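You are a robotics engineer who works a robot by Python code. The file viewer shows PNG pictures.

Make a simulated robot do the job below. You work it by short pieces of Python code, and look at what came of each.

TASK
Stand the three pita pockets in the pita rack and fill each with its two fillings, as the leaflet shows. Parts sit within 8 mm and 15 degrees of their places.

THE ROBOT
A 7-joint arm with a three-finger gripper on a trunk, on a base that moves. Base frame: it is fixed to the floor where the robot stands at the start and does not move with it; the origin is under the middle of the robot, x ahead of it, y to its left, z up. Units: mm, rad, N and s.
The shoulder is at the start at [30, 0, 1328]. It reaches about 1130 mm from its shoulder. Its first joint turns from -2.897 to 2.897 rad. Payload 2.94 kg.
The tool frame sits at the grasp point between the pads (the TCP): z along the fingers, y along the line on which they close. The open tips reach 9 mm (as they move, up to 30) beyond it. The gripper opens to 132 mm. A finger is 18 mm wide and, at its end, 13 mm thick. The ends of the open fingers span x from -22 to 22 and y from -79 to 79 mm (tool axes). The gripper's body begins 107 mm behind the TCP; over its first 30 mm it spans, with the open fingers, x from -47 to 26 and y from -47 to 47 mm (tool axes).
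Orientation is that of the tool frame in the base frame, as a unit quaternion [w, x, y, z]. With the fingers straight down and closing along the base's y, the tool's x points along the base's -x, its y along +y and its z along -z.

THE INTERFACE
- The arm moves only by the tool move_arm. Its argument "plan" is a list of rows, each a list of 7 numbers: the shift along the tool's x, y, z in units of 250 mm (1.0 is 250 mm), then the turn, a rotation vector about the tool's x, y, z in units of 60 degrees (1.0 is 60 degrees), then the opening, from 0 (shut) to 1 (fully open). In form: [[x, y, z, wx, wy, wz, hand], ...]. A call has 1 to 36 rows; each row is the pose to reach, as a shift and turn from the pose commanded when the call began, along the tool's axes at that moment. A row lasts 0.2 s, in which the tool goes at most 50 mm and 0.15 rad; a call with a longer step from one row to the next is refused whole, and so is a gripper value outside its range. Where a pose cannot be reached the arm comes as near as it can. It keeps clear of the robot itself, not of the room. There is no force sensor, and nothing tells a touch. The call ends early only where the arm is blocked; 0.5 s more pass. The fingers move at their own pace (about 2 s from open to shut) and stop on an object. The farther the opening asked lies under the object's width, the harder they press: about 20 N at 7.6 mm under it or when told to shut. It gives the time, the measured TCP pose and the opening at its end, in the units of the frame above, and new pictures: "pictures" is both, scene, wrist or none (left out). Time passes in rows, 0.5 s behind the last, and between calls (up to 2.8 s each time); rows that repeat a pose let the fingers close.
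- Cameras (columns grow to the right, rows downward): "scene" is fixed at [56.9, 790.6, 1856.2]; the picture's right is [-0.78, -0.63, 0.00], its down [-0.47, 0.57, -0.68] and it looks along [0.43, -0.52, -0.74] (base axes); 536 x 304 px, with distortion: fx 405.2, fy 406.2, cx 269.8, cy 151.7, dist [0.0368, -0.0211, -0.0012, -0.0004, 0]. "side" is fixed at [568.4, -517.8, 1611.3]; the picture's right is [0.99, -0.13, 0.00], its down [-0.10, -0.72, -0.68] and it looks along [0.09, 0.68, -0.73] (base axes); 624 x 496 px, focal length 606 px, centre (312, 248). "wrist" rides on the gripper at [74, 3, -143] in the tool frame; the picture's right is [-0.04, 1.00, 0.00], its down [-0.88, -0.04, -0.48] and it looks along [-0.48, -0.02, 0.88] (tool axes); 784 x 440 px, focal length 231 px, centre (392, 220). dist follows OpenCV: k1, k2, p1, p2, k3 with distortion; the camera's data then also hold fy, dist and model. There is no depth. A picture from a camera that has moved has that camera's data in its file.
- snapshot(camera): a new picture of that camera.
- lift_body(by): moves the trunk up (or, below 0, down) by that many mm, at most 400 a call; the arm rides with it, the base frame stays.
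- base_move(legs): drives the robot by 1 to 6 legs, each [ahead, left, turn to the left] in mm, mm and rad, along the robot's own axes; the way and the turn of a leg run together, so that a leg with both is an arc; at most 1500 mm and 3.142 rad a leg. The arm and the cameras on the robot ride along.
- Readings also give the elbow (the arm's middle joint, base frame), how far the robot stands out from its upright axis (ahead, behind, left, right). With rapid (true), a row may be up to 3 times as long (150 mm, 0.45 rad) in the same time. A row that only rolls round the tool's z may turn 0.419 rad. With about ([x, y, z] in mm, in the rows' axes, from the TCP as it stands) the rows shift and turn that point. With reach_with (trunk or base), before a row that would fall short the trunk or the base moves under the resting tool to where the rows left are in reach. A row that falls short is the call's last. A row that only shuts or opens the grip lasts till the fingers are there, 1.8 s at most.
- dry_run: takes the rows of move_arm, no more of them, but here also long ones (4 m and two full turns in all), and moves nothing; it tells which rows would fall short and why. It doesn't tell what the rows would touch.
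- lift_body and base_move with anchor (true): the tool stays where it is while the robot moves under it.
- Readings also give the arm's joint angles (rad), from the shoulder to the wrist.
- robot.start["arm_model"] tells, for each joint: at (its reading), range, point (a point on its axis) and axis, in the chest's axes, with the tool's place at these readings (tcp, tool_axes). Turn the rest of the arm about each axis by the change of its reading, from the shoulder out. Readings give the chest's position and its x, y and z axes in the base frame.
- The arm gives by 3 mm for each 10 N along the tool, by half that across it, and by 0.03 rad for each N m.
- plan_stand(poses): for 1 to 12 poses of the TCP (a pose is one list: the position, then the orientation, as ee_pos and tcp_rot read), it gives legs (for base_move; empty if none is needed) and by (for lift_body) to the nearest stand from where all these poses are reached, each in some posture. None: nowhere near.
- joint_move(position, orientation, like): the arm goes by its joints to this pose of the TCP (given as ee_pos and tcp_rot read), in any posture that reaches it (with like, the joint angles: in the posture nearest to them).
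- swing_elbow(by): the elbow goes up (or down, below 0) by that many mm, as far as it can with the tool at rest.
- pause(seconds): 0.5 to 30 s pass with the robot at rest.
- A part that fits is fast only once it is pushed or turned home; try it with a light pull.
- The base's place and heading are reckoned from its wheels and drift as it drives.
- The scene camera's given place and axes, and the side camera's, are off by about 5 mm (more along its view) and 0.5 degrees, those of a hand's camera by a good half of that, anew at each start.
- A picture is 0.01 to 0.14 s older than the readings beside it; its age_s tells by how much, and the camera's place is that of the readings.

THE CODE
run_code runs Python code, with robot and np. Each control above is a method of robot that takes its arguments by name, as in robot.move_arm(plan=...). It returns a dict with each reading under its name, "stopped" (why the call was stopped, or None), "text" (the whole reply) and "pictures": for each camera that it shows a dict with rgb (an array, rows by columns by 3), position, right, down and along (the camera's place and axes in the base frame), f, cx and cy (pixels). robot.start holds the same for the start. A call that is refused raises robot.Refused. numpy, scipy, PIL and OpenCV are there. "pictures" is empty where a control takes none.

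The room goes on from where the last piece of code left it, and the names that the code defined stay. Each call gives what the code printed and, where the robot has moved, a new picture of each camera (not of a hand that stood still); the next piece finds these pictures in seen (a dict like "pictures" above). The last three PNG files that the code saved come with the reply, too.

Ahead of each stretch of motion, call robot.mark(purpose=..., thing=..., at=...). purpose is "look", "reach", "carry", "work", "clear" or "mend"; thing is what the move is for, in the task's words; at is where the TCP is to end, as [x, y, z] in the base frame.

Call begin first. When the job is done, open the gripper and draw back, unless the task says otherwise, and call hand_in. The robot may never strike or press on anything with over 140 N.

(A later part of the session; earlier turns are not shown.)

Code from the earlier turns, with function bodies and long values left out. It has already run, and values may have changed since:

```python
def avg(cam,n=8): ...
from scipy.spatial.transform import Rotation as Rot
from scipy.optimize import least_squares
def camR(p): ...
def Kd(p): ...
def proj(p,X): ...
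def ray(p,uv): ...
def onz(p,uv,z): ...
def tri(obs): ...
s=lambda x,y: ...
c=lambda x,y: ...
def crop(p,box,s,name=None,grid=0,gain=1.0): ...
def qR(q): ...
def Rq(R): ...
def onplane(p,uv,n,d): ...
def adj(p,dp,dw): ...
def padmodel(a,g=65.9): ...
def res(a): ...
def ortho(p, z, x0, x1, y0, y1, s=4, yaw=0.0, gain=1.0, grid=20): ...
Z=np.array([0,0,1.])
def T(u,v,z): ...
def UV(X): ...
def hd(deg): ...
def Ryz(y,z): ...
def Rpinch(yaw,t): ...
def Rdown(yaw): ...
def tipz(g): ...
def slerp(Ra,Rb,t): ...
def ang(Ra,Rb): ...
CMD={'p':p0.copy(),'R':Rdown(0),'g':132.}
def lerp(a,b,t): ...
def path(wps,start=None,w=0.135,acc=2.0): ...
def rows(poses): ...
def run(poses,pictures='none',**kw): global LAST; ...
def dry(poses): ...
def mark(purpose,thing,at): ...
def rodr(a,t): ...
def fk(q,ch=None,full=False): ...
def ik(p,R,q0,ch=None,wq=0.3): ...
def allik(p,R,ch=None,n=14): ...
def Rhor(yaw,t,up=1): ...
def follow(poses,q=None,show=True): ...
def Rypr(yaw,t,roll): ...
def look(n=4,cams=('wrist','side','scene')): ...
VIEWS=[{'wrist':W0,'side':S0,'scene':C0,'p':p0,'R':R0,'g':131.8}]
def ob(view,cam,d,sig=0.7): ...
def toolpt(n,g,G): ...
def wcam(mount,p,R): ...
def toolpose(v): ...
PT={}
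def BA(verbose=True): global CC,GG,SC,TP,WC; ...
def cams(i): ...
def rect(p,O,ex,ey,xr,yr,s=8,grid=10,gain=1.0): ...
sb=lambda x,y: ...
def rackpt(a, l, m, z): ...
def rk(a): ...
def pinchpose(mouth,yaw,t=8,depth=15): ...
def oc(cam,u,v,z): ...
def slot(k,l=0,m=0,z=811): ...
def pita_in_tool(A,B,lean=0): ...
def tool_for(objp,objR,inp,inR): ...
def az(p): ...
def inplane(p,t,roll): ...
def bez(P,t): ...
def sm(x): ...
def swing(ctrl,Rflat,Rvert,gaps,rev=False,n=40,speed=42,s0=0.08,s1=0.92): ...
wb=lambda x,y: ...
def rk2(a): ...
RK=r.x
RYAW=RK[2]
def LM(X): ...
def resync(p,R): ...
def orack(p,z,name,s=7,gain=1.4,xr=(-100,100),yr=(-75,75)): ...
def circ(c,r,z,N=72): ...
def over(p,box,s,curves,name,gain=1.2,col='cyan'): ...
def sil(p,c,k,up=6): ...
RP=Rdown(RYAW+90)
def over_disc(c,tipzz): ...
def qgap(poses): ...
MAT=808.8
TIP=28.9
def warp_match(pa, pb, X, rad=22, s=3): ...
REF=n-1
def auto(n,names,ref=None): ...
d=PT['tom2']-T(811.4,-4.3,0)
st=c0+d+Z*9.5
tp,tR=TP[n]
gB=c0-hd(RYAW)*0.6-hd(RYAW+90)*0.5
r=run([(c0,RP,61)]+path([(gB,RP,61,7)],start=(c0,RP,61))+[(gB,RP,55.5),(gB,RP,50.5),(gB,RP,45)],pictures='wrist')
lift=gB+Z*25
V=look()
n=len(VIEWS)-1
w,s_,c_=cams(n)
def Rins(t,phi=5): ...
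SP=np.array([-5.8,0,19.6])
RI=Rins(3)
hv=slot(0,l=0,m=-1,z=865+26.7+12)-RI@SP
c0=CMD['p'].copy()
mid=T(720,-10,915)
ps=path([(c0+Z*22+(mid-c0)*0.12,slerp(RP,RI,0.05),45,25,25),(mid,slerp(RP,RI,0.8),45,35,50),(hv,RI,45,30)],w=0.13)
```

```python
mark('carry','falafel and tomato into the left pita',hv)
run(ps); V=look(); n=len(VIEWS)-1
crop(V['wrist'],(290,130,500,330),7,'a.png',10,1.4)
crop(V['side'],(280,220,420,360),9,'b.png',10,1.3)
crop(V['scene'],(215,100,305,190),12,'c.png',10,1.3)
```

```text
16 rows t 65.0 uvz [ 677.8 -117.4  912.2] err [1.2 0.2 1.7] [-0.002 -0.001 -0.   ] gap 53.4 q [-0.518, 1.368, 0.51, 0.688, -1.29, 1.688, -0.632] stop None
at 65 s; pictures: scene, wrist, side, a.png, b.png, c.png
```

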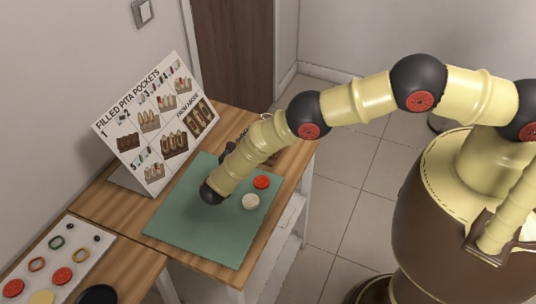

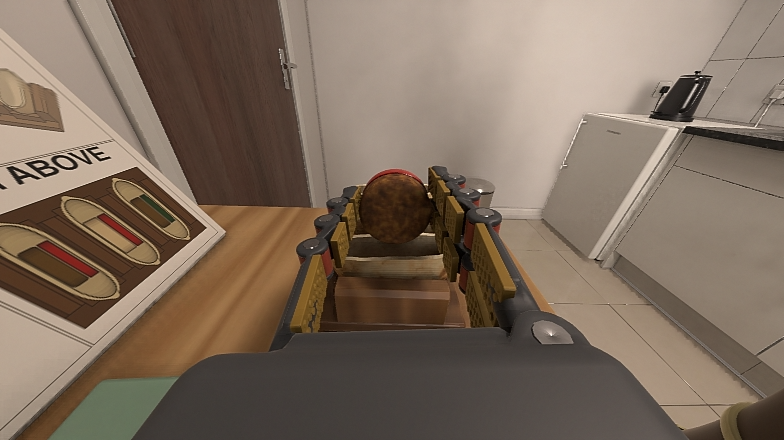

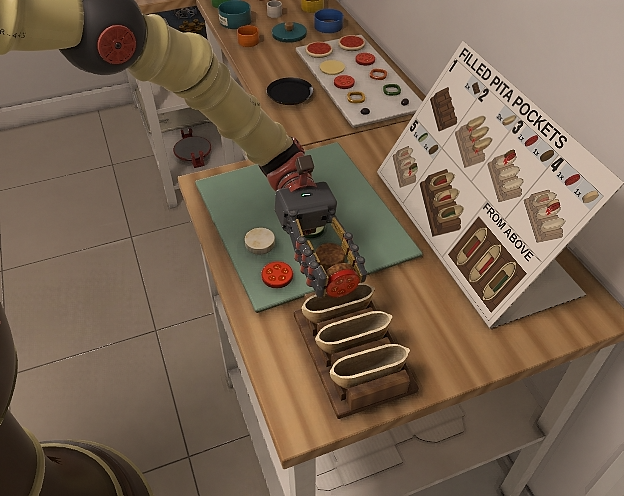

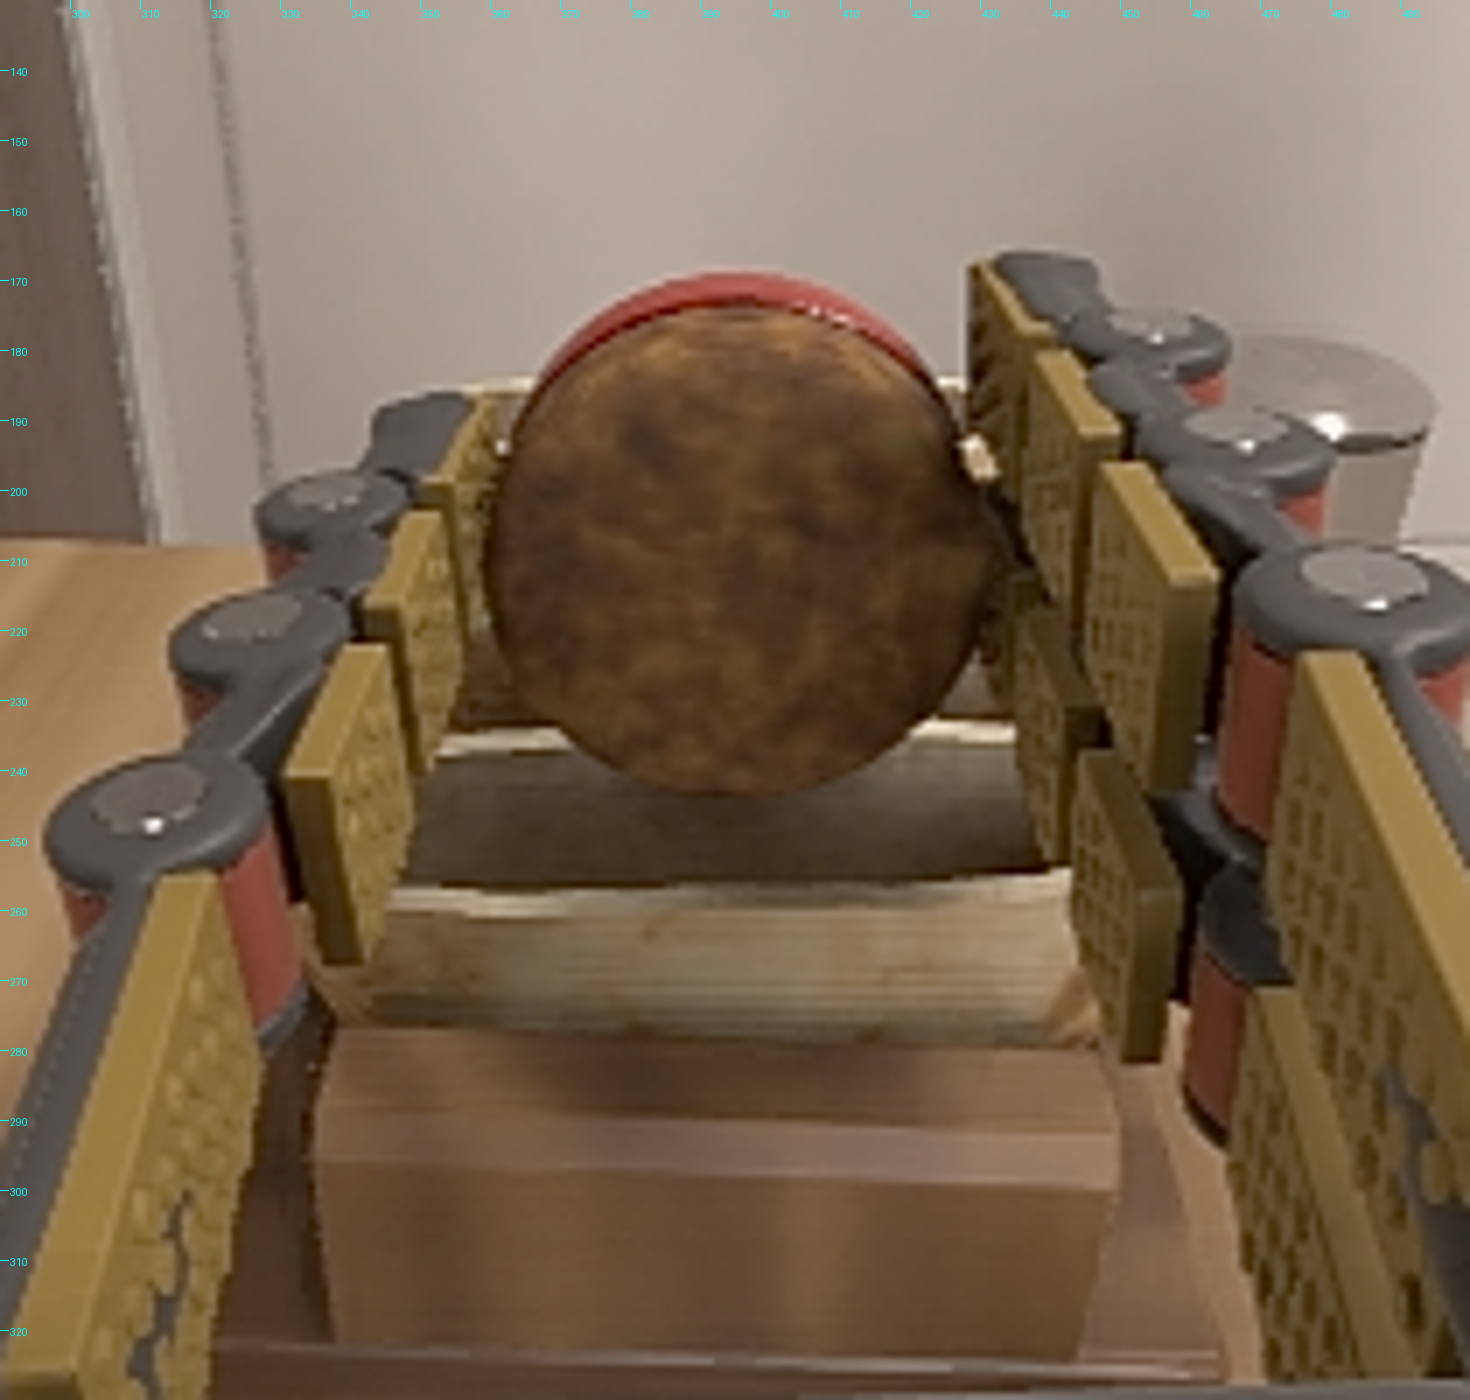

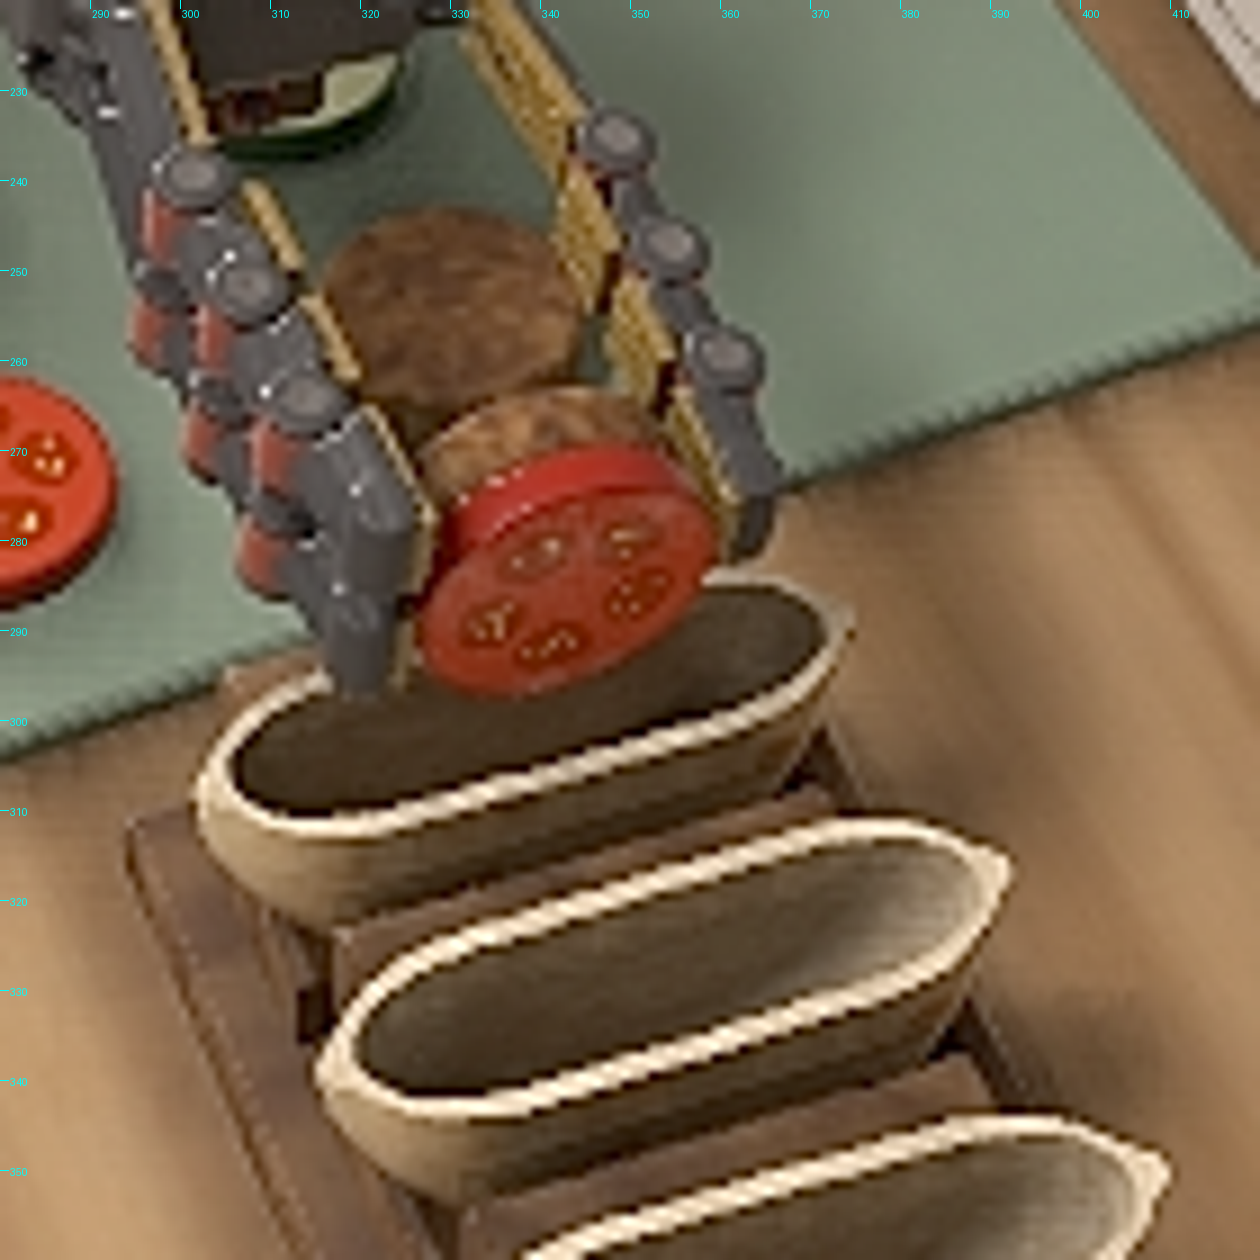

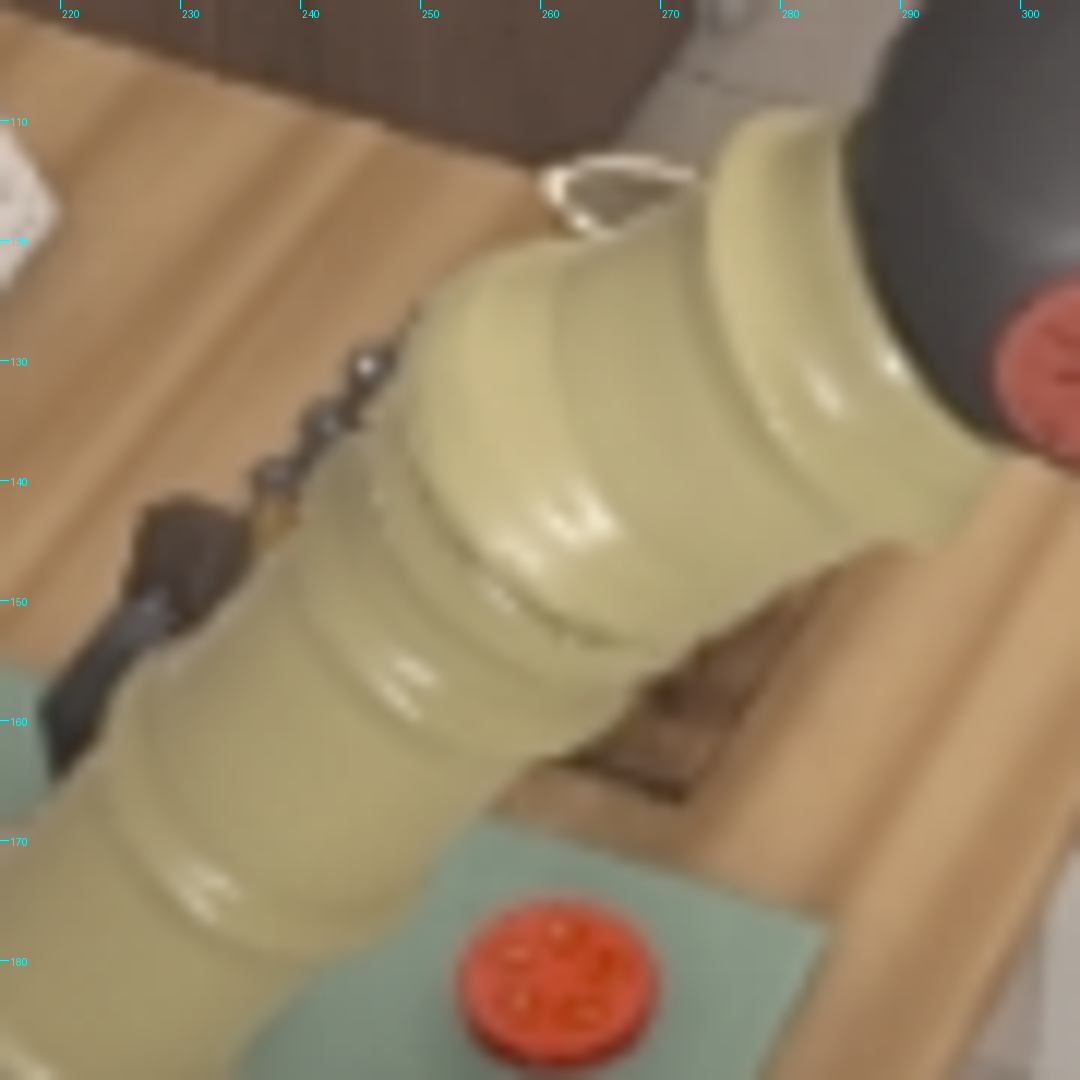

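```python
ob(n,'side',{'@A1+':(301.6,239.4),'@A2+':(307.6,251.4),'@A3+':(313.8,264),'@T1+':(348.7,235.4),'@T2+':(354.7,247.2),'@T3+':(360.8,259.6)},0.4)
ob(n,'wrist',{'w0f':(447,280),'w0b':(338.5,277)},0.8); ob(n,'wrist',{'lBR':(226.5,233.5)},1.2)
BA(False); tp,tR=TP[n]; print(LM(tp),tp-CMD['p'],Rot.from_matrix(tR@CMD['R'].T).as_rotvec(),toolpose(V)[0]-CMD['p'], LM(PT['w0f']),LM(PT['w0b']))
w,s_,c_=cams(n)
def tcirc(tp,tR,x,z,r=26.7): return tp+circ([x,0],r,z)@tR.T
def rim(m,z=864.5,l=0):
    L=np.linspace(-30,30,21); return np.array([rackpt(RK,l+a,m+b,z) for a in L for b in (-18.3,-14.4,14.4,18.3)])
cv=[tcirc(tp,tR,-5.8,z) for z in (8.5,21.8,30.8)]
over(w,(330,150,460,310),9,cv+[rim(59.4)],'a.png',1.4)
over(s_,(295,250,385,325),15,cv+[rim(59.4)],'b.png',1.3)
for z in (8.5,30.8): print(LM(tp+tR@[-5.8,0,z]),LM(tp+tR@[-32.5,0,z]))
```

```text
[  1.80646658  79.15575923 911.14932937] [1.07545367 1.14854441 0.65353383] [-0.003761   -0.00055043 -0.0021293 ] [1.22406024 1.36431556 1.44591801] [-44.01423182  82.78383706 850.34041962] [ 44.7101184   83.3387434  850.74250063]
[  1.28173012  70.9474019  904.96567984] [ -1.0500888   72.24373046 878.39930724]
[  1.23398447  48.67375055 903.88300903] [ -1.09783445  49.97007911 877.31663643]
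at 65 s; pictures: a.png, b.png
```

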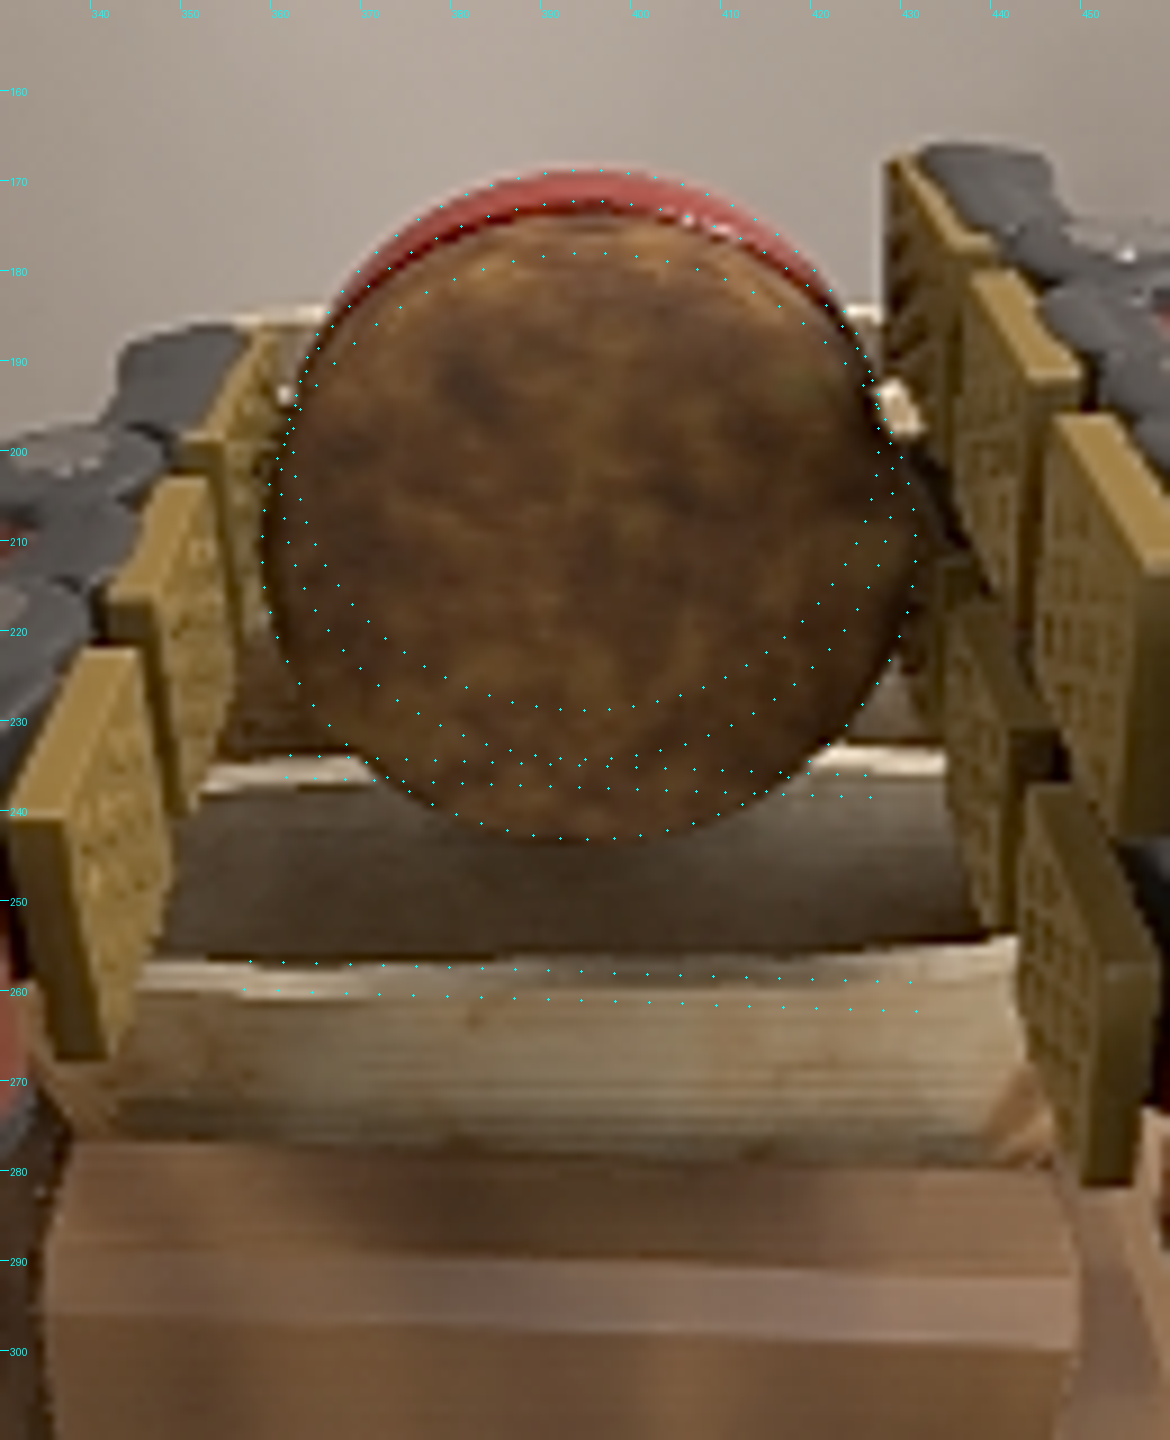

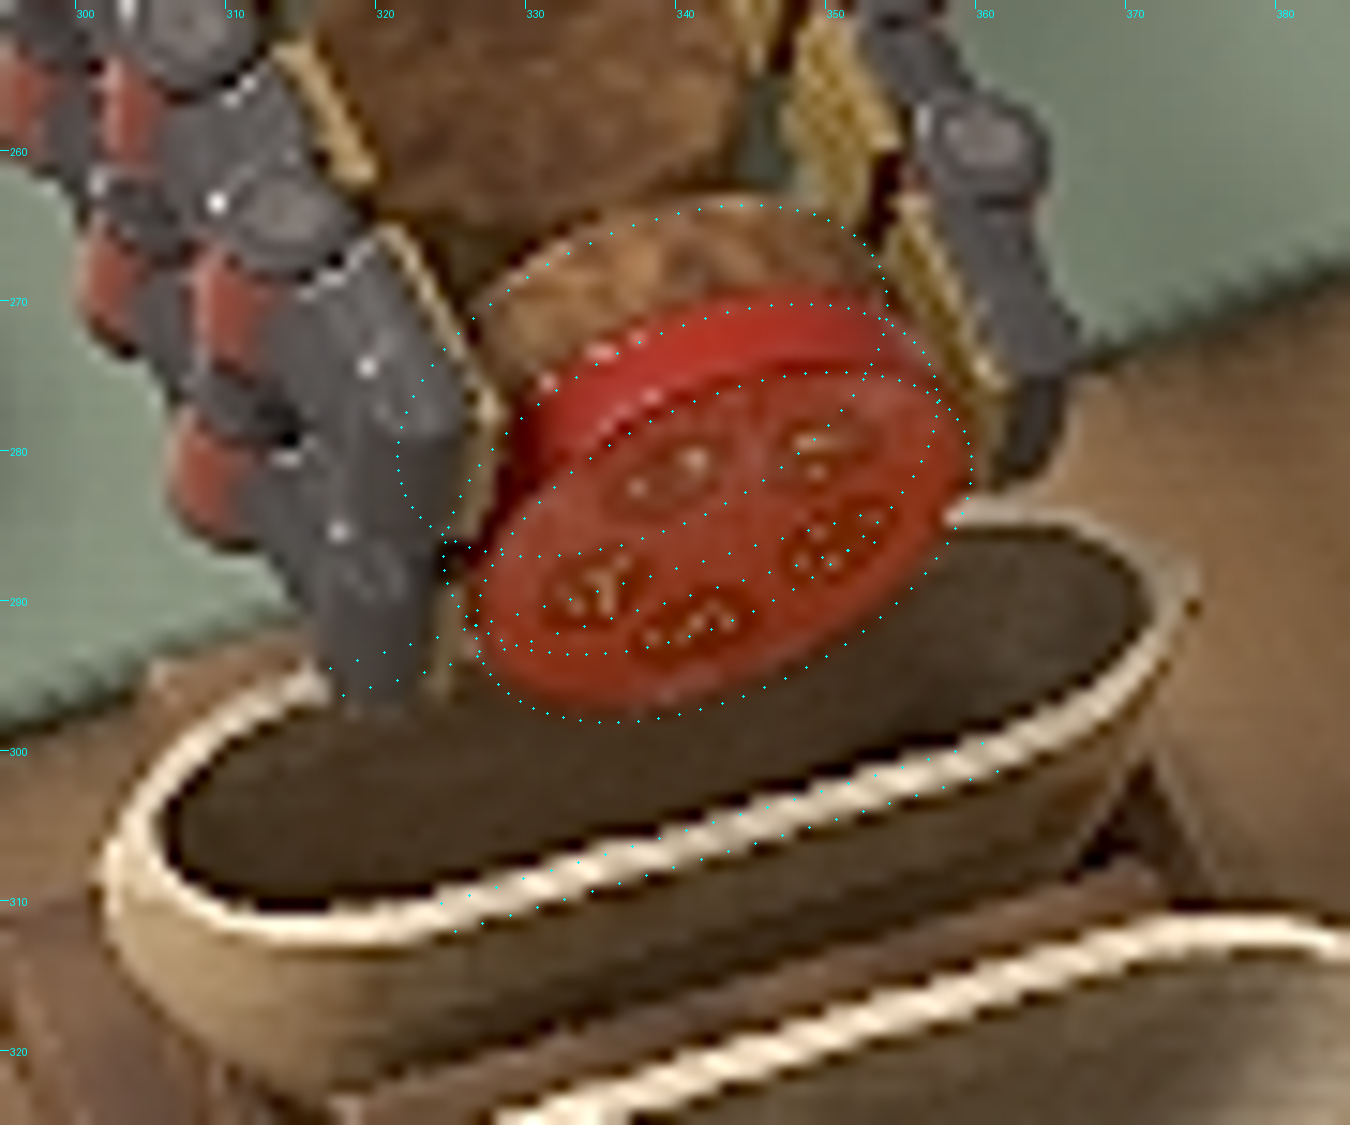

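```python
CMD['p']=tp.copy(); c0=tp.copy()
ins=c0-hd(RYAW)*1.7-hd(RYAW+90)*2.5; ins[2]=889.6
mark('carry','falafel and tomato into the left pita',ins)
run(path([(ins+Z*13,RI,45,8,3),(ins,RI,45,7)]))
V=look(); n=len(VIEWS)-1
w,s_,c_=cams(n); tp,tR=toolpose(V); print(LM(tp))
cv=[tcirc(tp,tR,-5.8,z) for z in (6.5,20.6,29.6)]
over(w,(320,150,470,300),9,[rim(59.4,865.3)],'a.png',1.4)
over(s_,(295,250,385,325),15,cv,'b.png',1.3);
```

```text
5 rows t 66.3 uvz [ 674.3 -120.   888.6] err [-1.4 -1.6 -1. ] [-0.003 -0.001 -0.004] gap 53.4 q [-0.515, 1.429, 0.489, 0.651, -1.292, 1.684, -0.628] stop None
[ -1.23632079  76.28182686 888.33768444]
at 66 s; pictures: scene, wrist, side, a.png, b.png
```

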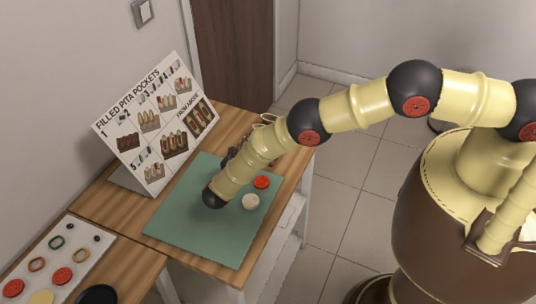

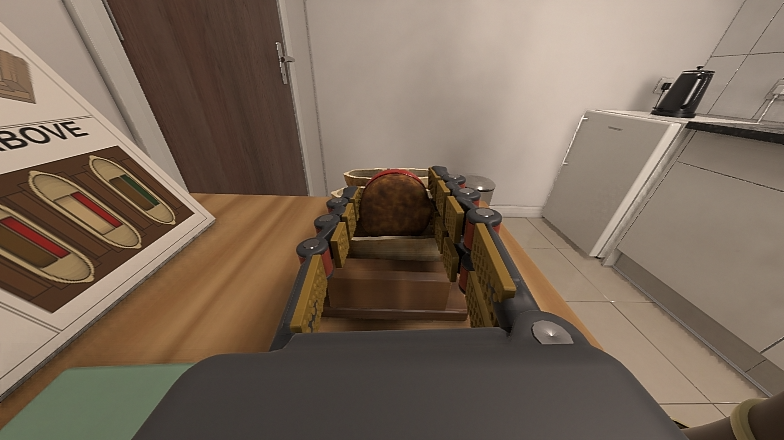

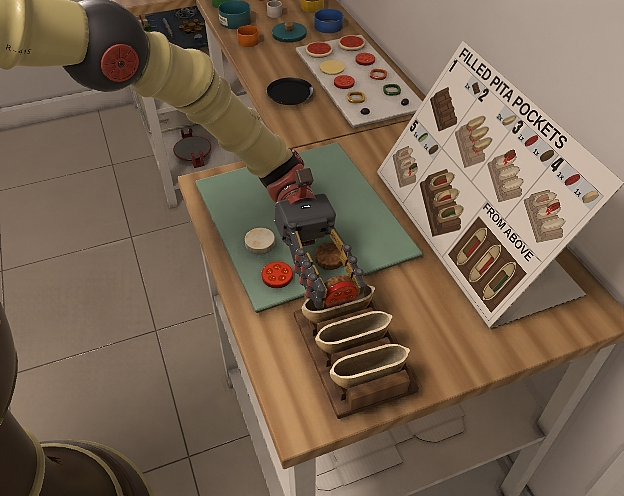

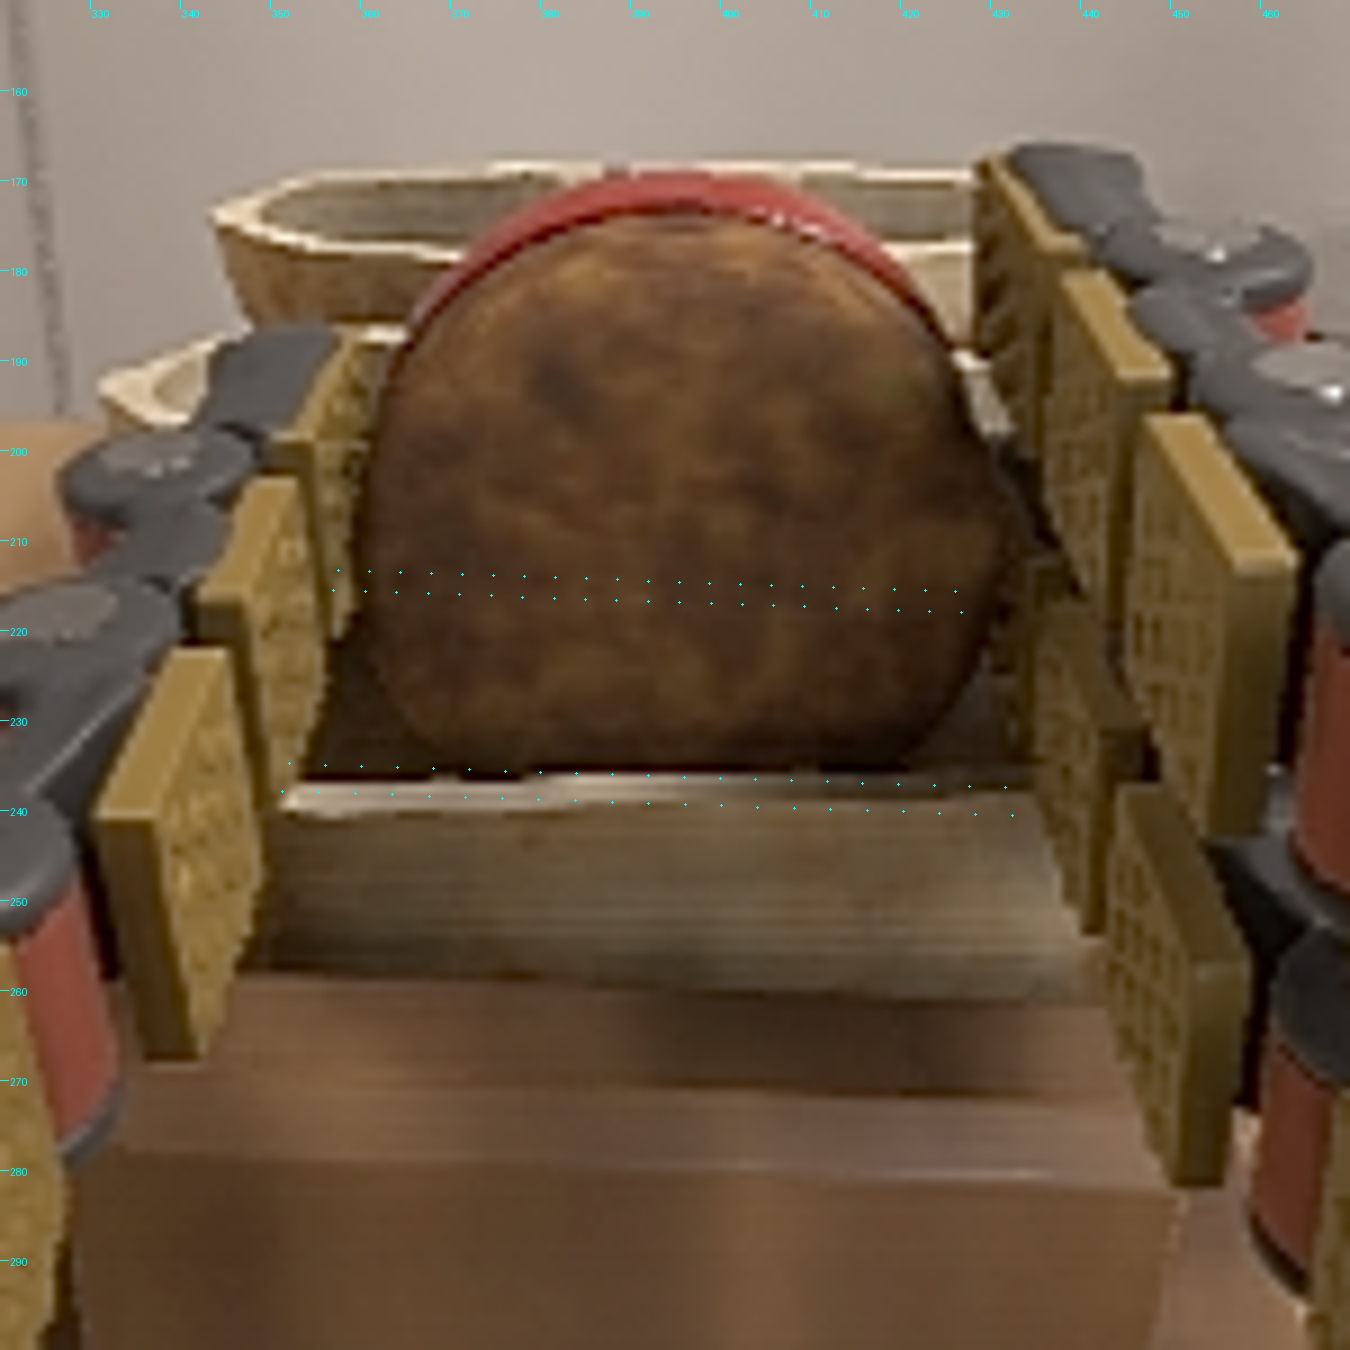

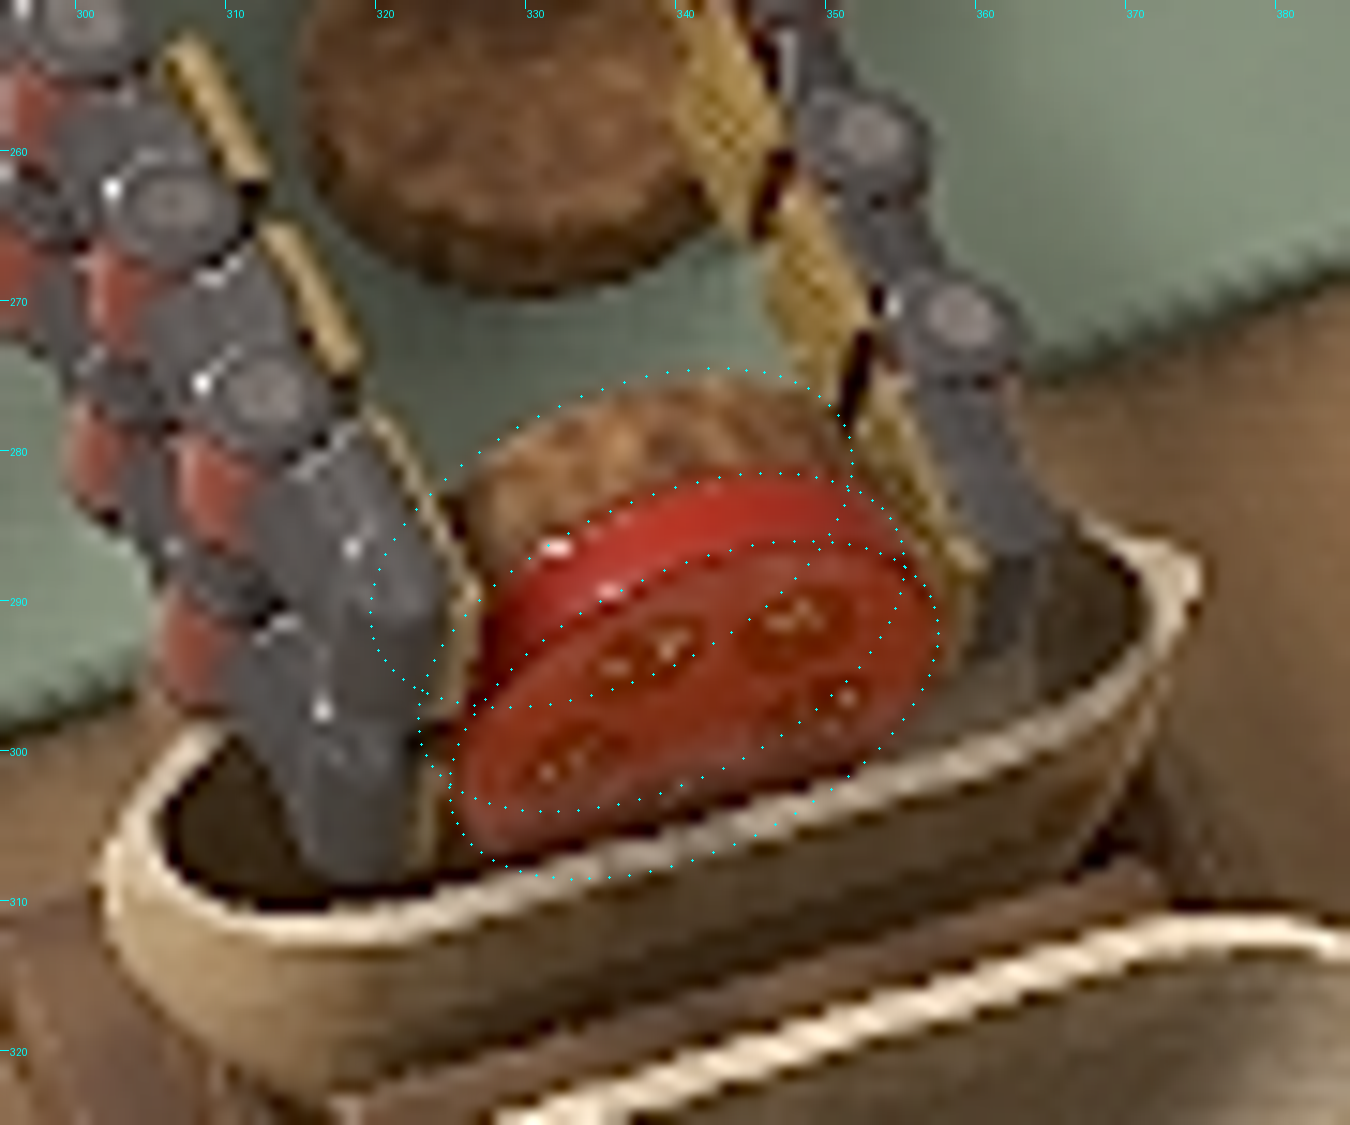

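```python
mark('clear','falafel and tomato',ins)
run([(ins,RI,62)])
V=look(); n=len(VIEWS)-1
crop(V['wrist'],(320,150,470,300),8,'a.png',10,1.4)
crop(V['side'],(295,250,385,325),15,'b.png',10,1.3);
```

```text
1 rows t 67.3 uvz [ 674.  -119.9  888.8] err [-1.7 -1.6 -0.8] [-0.001  0.    -0.001] gap 61.8 q [-0.515, 1.429, 0.49, 0.651, -1.292, 1.686, -0.63] stop None
at 67 s; pictures: scene, wrist, side, a.png, b.png
```

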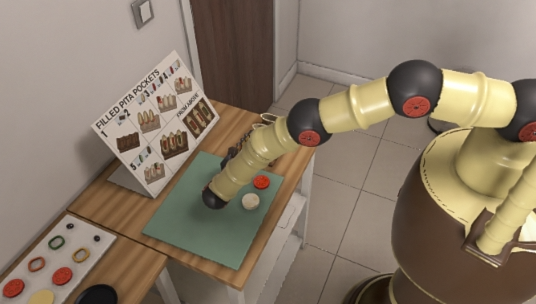

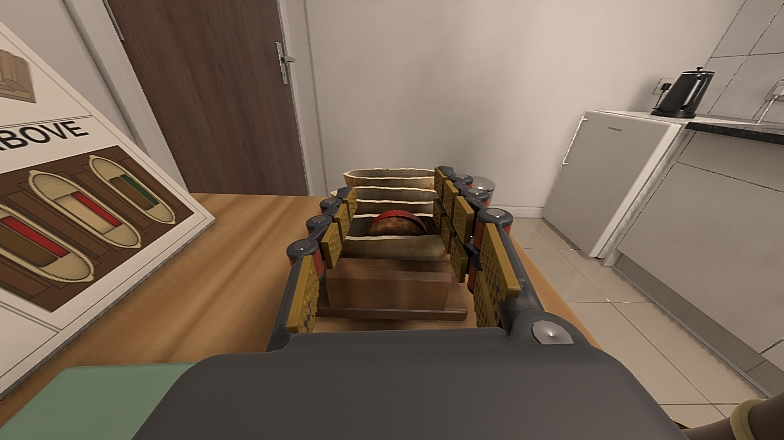

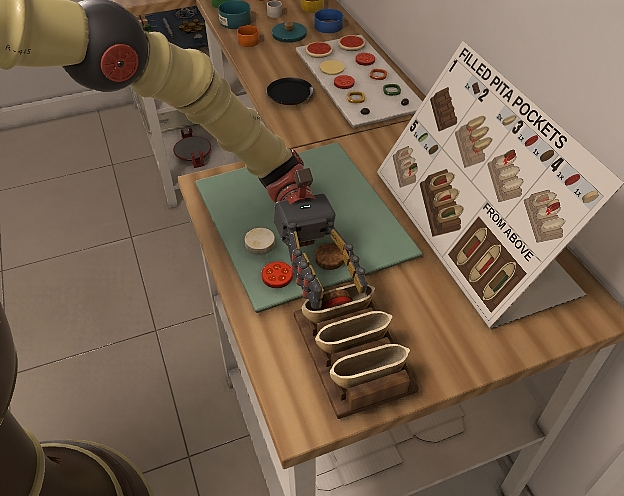

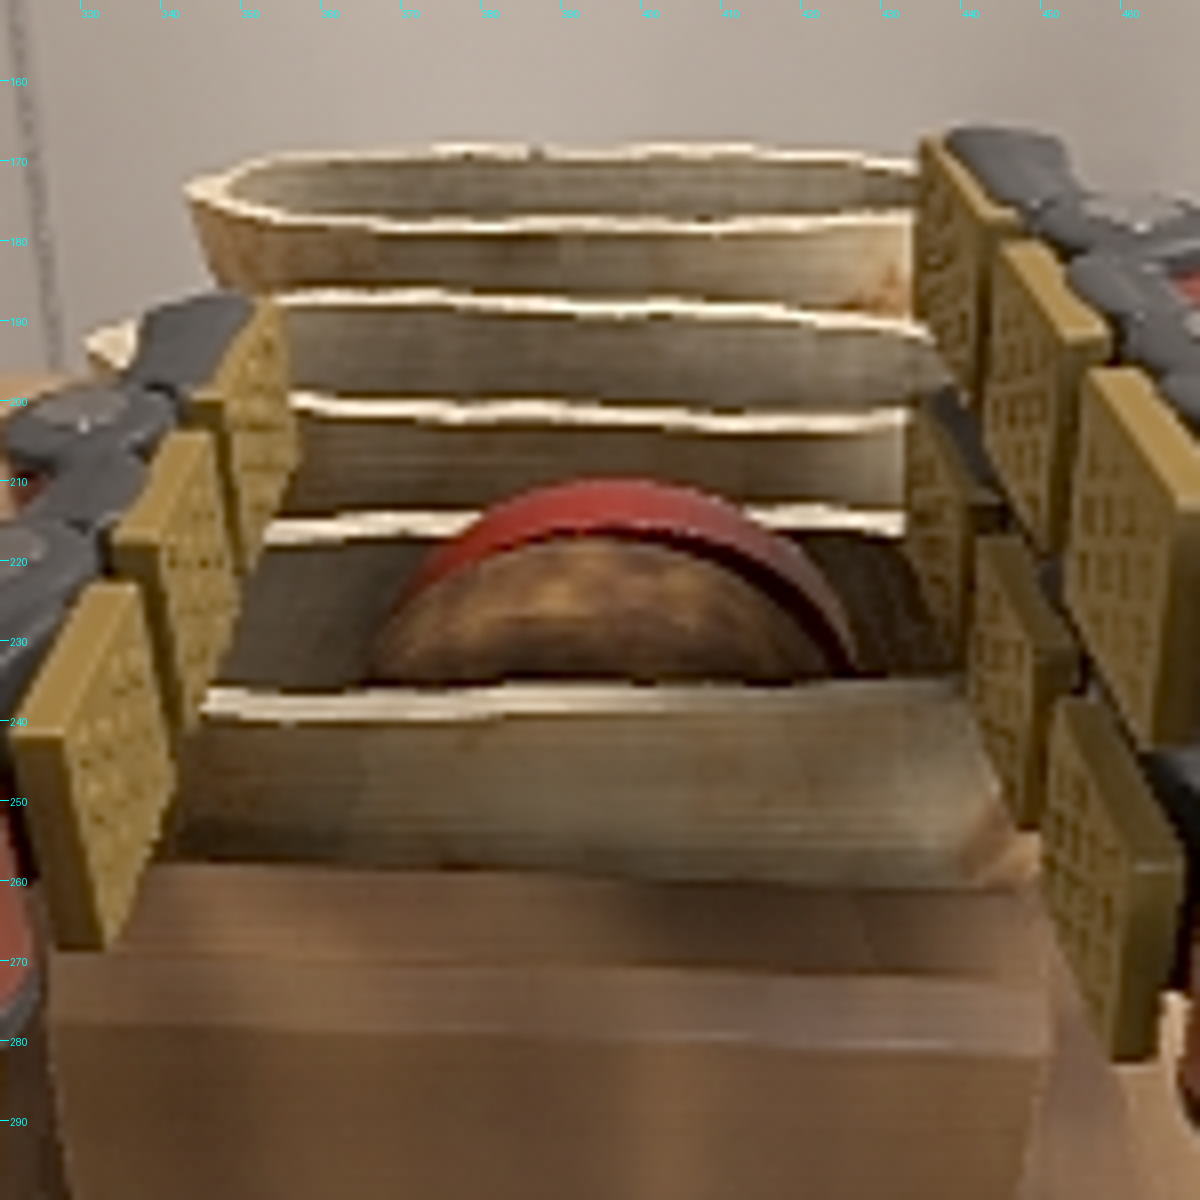

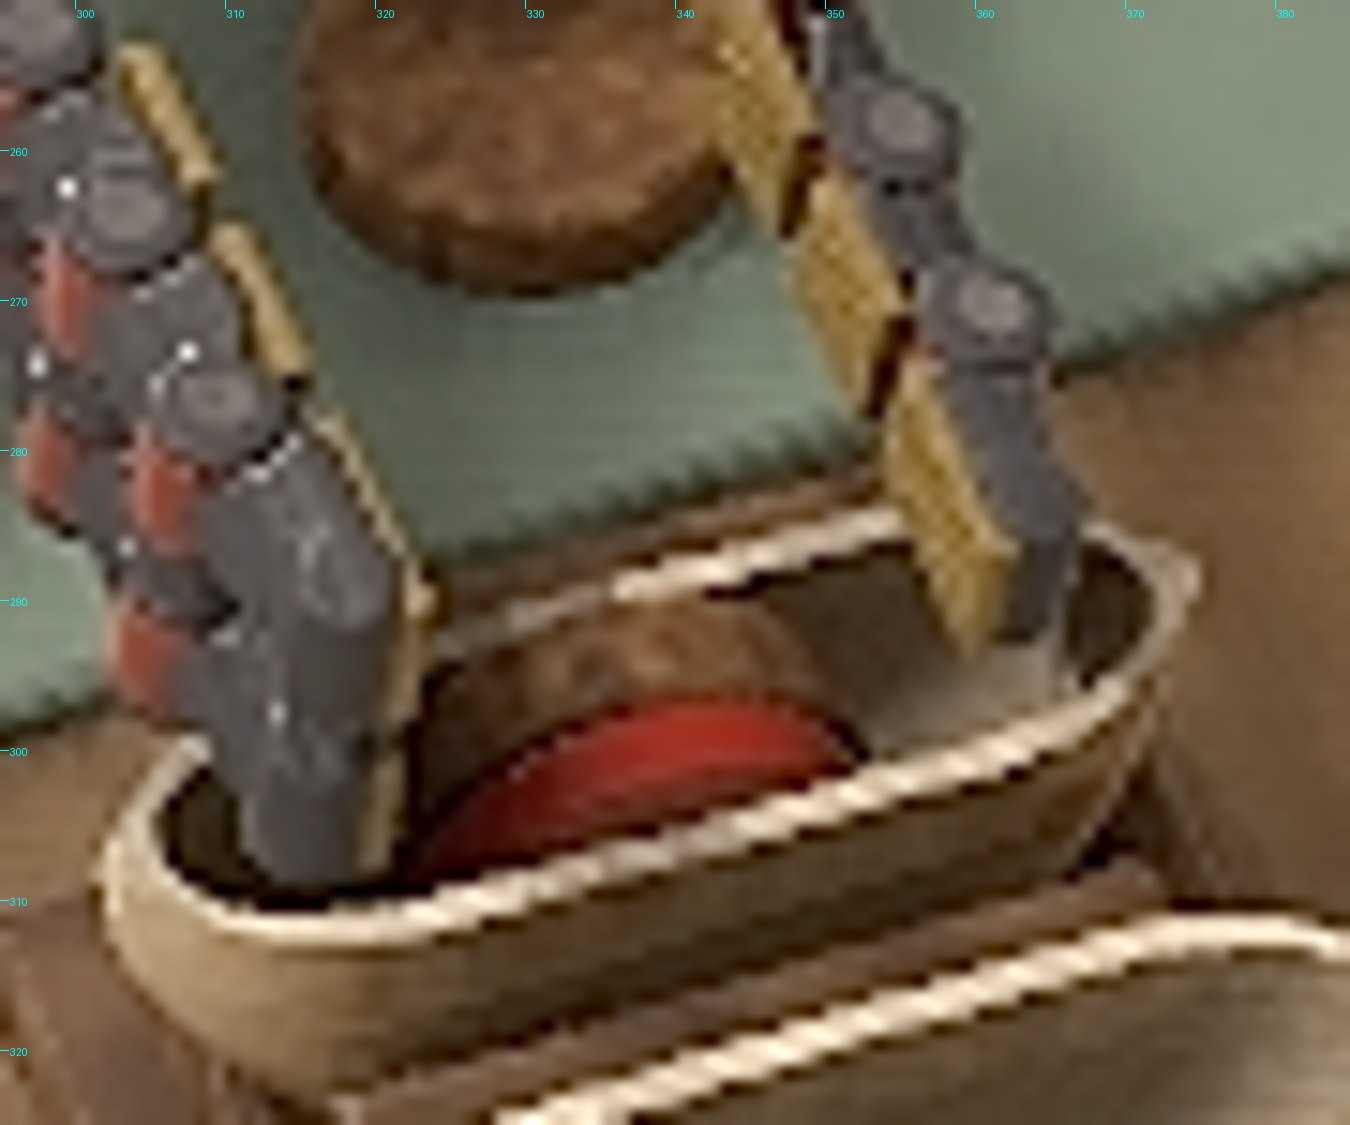

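```python
w,s_,c_=cams(n)
def vcirc(l,m,z,r=26.7):
    a=np.linspace(0,np.pi,37); return np.array([rackpt(RK,l+r*np.cos(t),m,z+r*np.sin(t)) for t in a])
def fitarc(obs,x0):
    def f(x):
        out=[]
        for p,P_,dm in obs:
            a=np.linspace(0,np.pi,400); C=rackpt(RK,x[0],x[1]+dm,x[2])+26.7*(np.cos(a)[:,None]*hd(RYAW)+np.sin(a)[:,None]*Z)
            uv=proj(p,C); out+=[np.linalg.norm(uv-q,axis=1).min() for q in P_]
        return out
    r=least_squares(f,x0,diff_step=1e-3); return r.x.round(1),np.round(r.fun,1)
A=lambda x,y:np.array([320+x/8,150+y/8]); B=lambda x,y:np.array([295+x/15,250+y/15])
print('tomato -m face',fitarc([(w,[A(425,565),A(500,503),A(615,477),A(730,503),A(815,580),A(855,665)],0),(s_,[B(520,835),B(600,778),B(720,745),B(820,752)],0),(s_,[B(490,790),B(590,725),B(700,697),B(790,705)],9)],[-2,48,844]))
over(w,(320,150,470,300),8,[vcirc(-2.5,48,842),vcirc(-2.5,57,842),vcirc(-1,71,842)],'a.png',1.4)
over(s_,(295,250,385,325),15,[vcirc(-2.5,48,842),vcirc(-2.5,57,842),vcirc(-1,71,842)],'b.png',1.3);
```

```text
tomato -m face (array([ -5.1,  47.1, 846.6]), array([0.6, 0.3, 0.6, 0.3, 0.7, 0.4, 0.3, 0.9, 0.8, 0.7, 0.9, 0.4, 0.4, 0.4]))
at 67 s; pictures: a.png, b.png
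```

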